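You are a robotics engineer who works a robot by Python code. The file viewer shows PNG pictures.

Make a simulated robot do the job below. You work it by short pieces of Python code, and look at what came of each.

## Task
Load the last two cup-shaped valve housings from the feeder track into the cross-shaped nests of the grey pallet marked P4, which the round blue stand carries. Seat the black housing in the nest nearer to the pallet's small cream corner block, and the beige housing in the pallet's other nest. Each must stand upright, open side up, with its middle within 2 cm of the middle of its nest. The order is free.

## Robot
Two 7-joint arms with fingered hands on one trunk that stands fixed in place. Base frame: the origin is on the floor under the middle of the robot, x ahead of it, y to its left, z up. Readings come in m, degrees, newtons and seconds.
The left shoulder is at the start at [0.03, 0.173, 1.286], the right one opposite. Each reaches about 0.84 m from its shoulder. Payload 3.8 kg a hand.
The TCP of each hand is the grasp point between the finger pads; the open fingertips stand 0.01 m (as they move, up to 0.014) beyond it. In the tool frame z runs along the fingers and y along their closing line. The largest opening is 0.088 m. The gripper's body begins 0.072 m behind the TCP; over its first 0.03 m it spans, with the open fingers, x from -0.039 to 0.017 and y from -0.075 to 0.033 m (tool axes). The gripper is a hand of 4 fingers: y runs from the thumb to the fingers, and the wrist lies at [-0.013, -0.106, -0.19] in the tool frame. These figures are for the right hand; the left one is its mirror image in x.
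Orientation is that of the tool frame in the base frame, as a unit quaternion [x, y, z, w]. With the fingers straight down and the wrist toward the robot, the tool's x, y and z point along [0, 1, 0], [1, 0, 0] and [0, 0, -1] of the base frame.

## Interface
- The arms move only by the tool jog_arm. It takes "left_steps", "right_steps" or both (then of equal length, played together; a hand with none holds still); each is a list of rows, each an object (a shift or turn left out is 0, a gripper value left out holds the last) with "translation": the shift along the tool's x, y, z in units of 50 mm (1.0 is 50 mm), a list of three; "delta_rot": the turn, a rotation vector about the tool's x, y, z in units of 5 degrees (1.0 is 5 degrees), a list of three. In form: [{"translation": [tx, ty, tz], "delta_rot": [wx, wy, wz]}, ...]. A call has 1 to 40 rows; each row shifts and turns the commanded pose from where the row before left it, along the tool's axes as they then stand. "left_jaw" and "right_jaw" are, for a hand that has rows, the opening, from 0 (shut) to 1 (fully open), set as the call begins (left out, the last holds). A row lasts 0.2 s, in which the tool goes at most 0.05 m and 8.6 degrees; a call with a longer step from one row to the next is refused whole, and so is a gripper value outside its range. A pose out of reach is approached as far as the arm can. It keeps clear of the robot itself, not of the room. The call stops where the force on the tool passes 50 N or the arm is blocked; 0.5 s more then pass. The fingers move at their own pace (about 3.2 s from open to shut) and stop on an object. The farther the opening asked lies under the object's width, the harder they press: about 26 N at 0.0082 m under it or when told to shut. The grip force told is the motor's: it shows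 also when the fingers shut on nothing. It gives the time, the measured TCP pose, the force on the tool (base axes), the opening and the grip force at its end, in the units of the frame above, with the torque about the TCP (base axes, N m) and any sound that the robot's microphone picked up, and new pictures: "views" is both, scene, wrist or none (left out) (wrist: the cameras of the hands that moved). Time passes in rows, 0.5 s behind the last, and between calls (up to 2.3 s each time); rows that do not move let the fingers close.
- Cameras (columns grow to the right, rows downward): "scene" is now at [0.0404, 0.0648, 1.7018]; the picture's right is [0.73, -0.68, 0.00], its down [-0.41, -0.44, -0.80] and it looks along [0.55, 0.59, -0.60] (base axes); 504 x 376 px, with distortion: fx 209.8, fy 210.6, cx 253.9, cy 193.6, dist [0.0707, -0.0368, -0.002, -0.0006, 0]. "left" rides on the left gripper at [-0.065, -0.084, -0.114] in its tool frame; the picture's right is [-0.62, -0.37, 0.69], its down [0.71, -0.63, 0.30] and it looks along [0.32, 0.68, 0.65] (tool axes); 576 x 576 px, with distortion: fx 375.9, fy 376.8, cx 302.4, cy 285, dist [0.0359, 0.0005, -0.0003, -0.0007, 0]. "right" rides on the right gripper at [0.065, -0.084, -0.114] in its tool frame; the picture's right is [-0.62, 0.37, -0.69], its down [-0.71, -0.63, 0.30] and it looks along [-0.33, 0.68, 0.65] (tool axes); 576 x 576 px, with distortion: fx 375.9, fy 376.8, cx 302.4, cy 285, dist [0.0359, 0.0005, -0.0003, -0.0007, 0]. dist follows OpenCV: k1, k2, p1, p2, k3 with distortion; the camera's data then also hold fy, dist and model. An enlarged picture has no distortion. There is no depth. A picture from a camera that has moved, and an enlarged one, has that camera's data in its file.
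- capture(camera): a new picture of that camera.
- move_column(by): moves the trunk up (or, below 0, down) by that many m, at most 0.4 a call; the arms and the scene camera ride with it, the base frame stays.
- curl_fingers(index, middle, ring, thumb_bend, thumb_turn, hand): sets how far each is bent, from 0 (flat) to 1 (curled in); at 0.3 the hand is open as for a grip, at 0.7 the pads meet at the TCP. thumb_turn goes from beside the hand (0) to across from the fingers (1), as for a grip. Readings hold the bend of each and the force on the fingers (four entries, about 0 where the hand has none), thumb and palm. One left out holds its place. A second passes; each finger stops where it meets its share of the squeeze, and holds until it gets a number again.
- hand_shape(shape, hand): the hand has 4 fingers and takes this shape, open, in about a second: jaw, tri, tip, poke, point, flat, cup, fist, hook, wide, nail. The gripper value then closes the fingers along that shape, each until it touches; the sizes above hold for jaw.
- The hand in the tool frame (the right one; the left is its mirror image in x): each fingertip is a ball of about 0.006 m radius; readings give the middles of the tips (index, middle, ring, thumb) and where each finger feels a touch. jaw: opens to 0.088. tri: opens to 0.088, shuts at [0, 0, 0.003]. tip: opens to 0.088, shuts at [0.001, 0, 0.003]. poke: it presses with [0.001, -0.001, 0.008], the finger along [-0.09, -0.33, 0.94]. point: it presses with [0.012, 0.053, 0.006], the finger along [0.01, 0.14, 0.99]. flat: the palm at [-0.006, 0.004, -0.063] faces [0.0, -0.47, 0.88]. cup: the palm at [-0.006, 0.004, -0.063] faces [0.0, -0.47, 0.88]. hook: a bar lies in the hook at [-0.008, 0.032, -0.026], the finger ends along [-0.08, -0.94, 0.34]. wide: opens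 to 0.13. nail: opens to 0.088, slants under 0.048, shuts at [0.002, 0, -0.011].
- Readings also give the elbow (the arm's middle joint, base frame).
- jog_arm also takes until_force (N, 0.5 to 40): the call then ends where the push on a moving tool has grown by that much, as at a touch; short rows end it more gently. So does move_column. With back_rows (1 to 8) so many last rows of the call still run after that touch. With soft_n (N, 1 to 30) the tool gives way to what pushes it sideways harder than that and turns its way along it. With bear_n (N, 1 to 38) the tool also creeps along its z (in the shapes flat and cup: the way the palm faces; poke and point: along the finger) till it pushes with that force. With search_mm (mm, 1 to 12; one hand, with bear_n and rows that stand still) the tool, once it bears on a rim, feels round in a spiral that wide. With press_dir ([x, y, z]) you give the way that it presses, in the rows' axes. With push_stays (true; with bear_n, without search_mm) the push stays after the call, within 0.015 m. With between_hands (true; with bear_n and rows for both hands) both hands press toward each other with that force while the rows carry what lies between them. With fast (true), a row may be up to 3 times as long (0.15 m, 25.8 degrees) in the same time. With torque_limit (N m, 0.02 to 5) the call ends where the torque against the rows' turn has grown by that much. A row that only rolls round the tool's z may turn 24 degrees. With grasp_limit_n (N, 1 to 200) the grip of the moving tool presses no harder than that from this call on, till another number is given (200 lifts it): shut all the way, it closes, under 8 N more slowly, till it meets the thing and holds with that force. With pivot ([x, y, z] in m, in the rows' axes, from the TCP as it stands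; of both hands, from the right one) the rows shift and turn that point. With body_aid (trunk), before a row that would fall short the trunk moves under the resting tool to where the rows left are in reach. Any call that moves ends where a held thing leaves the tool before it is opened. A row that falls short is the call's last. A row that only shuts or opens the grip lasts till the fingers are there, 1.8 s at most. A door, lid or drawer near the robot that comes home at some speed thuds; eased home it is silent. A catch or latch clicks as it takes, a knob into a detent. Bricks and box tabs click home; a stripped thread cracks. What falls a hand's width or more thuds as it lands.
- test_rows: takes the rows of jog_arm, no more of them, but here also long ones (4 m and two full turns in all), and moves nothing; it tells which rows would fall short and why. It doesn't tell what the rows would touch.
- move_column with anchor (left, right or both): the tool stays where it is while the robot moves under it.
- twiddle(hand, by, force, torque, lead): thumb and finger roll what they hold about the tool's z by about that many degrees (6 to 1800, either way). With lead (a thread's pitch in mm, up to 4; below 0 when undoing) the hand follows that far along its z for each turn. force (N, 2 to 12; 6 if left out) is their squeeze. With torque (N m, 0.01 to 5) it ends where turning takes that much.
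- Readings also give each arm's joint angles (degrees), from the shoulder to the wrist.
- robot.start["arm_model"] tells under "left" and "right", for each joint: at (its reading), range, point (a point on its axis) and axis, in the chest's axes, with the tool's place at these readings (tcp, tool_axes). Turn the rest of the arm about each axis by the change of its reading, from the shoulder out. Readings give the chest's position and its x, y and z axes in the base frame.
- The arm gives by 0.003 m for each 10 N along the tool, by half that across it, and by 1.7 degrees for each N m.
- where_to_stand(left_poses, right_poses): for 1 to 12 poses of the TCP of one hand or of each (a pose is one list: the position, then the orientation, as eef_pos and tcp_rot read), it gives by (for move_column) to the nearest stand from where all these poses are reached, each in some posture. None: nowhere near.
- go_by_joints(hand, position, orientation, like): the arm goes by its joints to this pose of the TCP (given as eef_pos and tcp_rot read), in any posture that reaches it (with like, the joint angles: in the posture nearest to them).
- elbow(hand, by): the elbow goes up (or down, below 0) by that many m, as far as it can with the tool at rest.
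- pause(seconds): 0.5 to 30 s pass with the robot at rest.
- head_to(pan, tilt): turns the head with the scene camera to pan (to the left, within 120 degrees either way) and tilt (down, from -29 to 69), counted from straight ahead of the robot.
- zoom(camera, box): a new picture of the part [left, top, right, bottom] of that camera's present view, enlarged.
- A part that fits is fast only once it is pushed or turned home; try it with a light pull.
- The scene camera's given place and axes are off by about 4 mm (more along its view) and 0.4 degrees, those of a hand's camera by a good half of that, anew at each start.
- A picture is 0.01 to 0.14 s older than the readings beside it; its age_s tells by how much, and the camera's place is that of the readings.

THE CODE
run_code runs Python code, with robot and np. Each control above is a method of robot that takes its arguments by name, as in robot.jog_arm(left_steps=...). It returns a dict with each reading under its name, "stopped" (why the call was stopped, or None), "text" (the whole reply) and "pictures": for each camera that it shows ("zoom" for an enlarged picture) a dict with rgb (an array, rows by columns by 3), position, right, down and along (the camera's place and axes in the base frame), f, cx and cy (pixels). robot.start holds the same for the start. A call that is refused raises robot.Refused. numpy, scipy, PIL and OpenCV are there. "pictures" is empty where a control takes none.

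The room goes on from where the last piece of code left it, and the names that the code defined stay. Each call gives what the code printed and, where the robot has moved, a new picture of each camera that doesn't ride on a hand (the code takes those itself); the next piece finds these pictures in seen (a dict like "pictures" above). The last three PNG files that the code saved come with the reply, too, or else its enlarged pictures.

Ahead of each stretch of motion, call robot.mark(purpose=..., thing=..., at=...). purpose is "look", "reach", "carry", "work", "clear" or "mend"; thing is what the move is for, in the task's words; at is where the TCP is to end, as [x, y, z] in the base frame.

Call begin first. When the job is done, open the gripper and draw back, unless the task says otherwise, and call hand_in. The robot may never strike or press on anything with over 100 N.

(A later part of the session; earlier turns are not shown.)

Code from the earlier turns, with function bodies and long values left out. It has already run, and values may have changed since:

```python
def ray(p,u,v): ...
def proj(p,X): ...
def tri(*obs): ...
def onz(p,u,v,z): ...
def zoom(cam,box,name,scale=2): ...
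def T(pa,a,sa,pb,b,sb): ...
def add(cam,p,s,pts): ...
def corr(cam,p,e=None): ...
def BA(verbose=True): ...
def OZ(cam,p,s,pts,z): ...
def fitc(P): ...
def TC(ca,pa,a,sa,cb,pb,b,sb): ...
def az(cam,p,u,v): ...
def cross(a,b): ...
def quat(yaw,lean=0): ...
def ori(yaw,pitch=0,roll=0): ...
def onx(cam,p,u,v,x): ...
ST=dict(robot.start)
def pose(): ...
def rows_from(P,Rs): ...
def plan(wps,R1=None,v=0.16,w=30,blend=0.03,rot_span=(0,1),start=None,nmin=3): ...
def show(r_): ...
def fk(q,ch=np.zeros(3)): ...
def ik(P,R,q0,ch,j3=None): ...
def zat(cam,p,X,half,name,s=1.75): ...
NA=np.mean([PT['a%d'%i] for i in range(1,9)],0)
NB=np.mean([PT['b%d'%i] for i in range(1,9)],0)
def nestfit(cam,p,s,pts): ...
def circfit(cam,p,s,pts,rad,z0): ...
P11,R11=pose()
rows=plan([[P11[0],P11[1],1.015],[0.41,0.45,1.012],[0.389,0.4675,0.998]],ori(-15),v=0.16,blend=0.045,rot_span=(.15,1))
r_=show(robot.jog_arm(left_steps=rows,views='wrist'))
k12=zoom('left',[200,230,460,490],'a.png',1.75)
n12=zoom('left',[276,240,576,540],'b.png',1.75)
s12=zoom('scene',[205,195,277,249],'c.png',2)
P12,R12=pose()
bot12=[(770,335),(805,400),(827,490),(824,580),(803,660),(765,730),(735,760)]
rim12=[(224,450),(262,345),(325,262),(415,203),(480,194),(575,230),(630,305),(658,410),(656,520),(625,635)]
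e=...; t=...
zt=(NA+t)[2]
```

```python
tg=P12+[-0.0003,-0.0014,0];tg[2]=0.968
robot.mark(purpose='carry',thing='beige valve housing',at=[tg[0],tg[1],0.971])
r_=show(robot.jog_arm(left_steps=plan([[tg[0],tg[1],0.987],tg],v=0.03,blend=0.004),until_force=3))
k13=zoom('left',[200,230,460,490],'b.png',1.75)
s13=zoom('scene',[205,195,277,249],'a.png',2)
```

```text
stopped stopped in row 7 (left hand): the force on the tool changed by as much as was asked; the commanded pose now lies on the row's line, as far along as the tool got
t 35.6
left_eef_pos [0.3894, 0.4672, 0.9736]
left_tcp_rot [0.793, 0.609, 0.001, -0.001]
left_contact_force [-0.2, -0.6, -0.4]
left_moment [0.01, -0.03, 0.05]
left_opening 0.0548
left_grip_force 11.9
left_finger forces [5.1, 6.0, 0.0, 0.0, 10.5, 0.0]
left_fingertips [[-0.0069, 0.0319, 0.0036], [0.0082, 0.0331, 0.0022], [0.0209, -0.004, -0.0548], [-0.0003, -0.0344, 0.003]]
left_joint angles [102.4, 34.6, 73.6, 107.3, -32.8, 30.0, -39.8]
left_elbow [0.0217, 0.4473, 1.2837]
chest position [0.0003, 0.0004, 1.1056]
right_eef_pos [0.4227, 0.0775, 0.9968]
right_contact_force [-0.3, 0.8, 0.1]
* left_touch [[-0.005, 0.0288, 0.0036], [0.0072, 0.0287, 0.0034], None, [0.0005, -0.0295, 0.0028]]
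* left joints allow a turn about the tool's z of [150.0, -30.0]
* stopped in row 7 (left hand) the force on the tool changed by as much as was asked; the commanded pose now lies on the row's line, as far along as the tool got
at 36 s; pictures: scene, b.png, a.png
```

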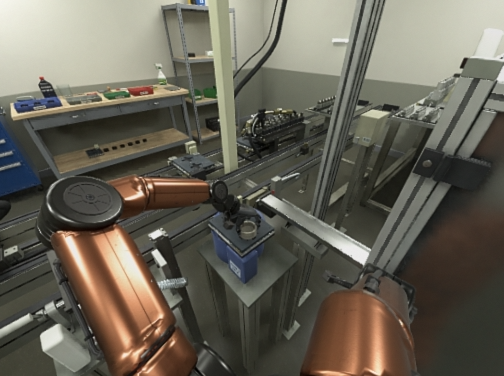

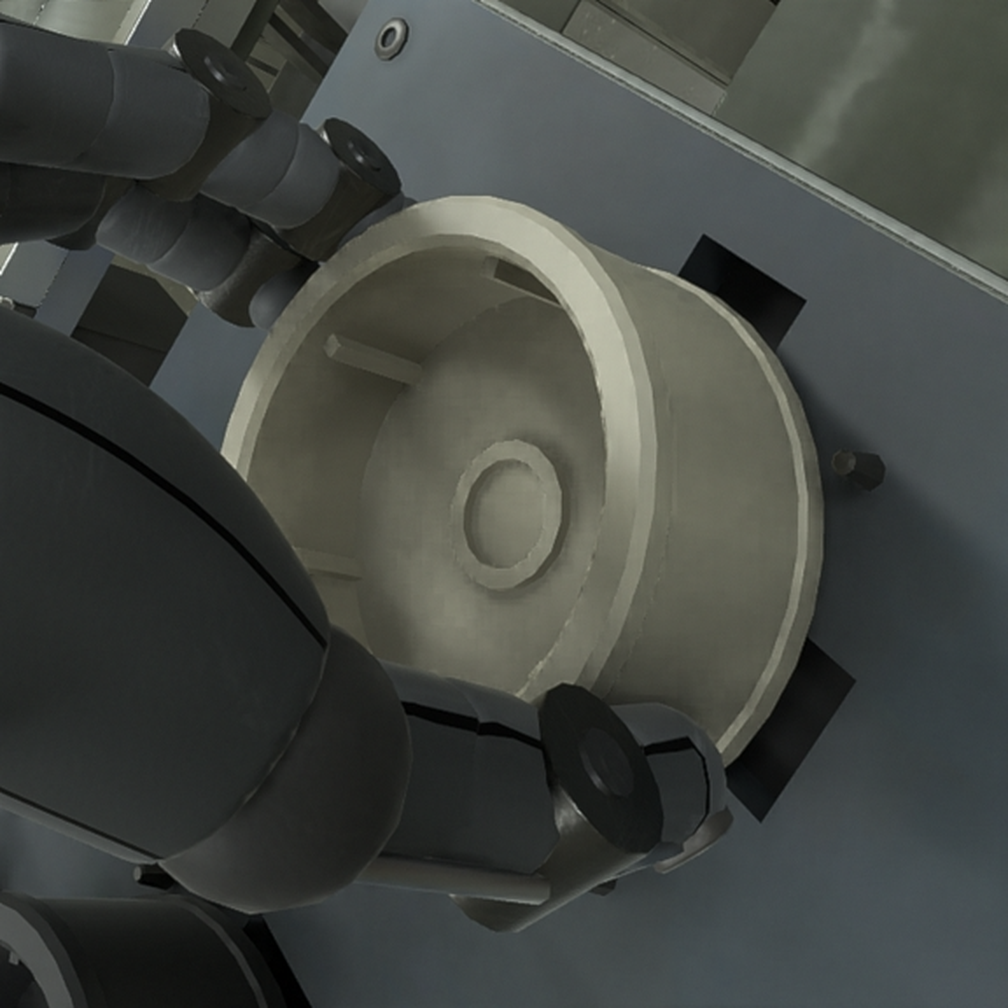

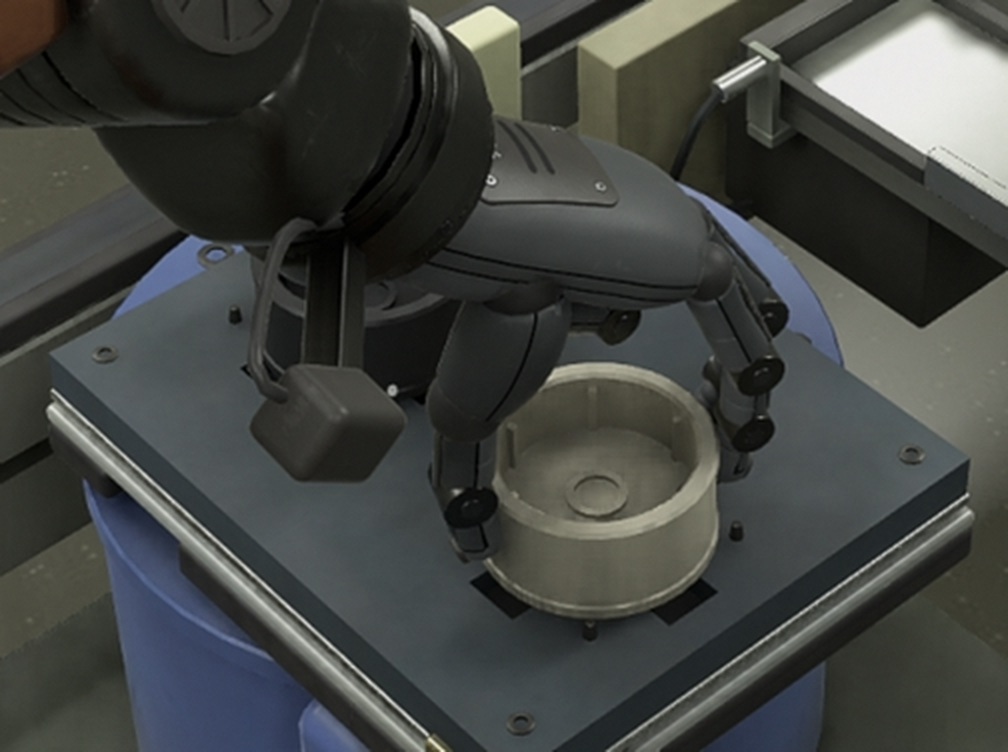

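```python
P13,R13=pose()
end=P13+[-0.02,0.0,0.15]
robot.mark(purpose='clear',thing='beige valve housing',at=end.tolist())
r_=robot.jog_arm(left_steps=[{}],left_jaw=0.9);ST.update(r_);print(r_['left_opening'],r_['left_finger forces'])
assert r_['left_opening']>0.075
rows=plan([P13+[0,0,0.07],end],v=0.14)
t=robot.test_rows(left_steps=rows)['text'];print(t)
if t.startswith('every'):
    r_=show(robot.jog_arm(left_steps=rows,left_jaw=1.0,views='wrist'))
    L14=r_['pictures']['left']
    k14=zoom('left',[276,276,576,576],'b.png',1.75)
    s14=zoom('scene',[205,195,277,249],'a.png',2)
```

```text
0.0792 [0.0, 0.0, 0.0, 0.1, 0.0, 0.0]
every row is in reach
left fingertips at the last pose, as now bent (base frame): [[0.411, 0.449, 1.12], [0.416, 0.463, 1.121], [0.369, 0.489, 1.171], [0.325, 0.479, 1.122]]
stopped None
t 38.9
left_eef_pos [0.3684, 0.4674, 1.1256]
left_tcp_rot [0.793, 0.609, 0.003, 0.0]
left_contact_force [0.2, 0.0, 0.3]
left_moment [0.01, -0.02, -0.01]
left_opening 0.0875
left_grip_force 0.0
left_finger forces [0.1, 0.0, 0.1, 0.1, 0.0, 0.1]
left_fingertips [[-0.007, 0.0471, 0.0025], [0.008, 0.0496, 0.0037], [0.0209, -0.0065, -0.0459], [0.0002, -0.0496, 0.0015]]
left_joint angles [122.1, 24.8, 100.4, 98.3, -19.3, 50.3, -42.6]
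left_elbow [-0.0079, 0.3965, 1.3392]
chest position [0.0004, 0.0004, 1.1056]
right_eef_pos [0.4227, 0.0775, 0.9967]
right_contact_force [-0.1, 0.4, 0.1]
* left joints allow a turn about the tool's z of [80.0, -10.0]
at 39 s; pictures: scene, b.png, a.png
```

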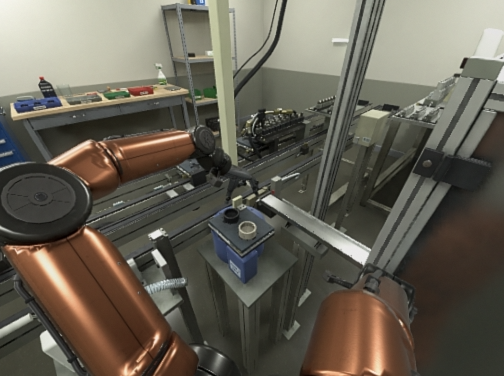

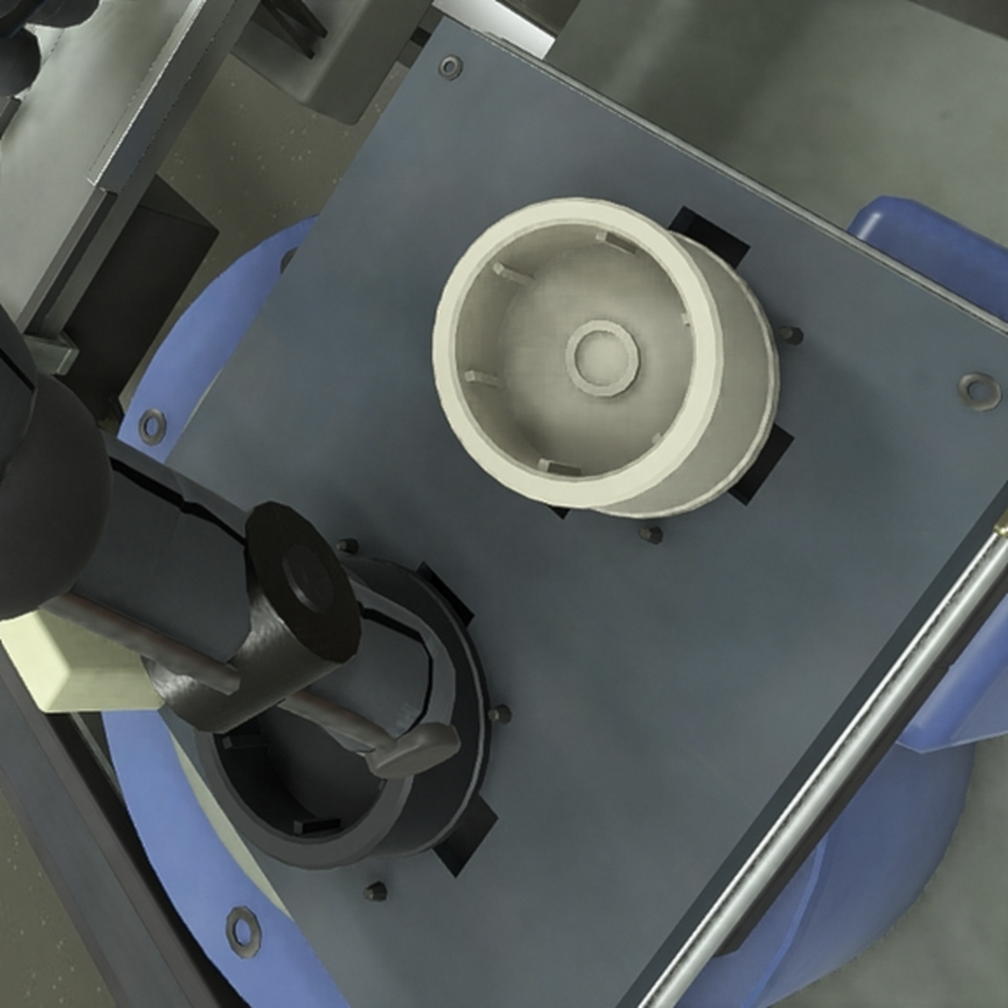

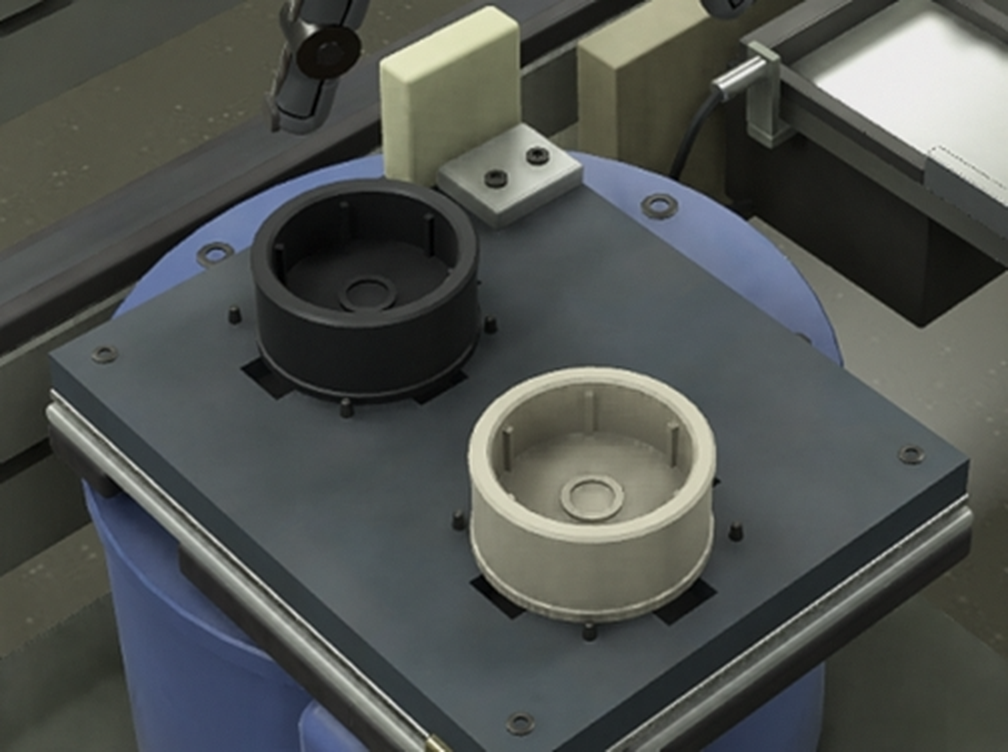

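```python
t,e=nestfit('scene',s14,2,dict(b4=(277,400),b5=(240,368),a1=(721,481),a2=(718,592),a3=(670,625),a4=(513,619),a5=(470,583),cR=(969,460),cL=(50,353)));zt=(NA+t)[2]
g=fitc(OZ('scene',s14,2,[(468,455),(490,402),(540,374),(592,366),(660,382),(717,455),(690,510),(592,544),(505,517)],zt+.0277))
k=fitc(OZ('scene',s14,2,[(250,255),(275,207),(320,185),(368,178),(430,190),(479,248),(450,300),(365,327),(285,308)],zt+.0277))
print('beige off',(g[0]-(NA+t)[:2]).round(4),g[1],'black off',(k[0]-(NB+t)[:2]).round(4),k[1])
```

```text
beige off [-0.0004  0.0014] 0.031 black off [ 0.0011 -0.0017] 0.0307
at 39 s; pictures: none, as the robot has not moved
```

Request:
hand_in()

```text
Handed in.
```

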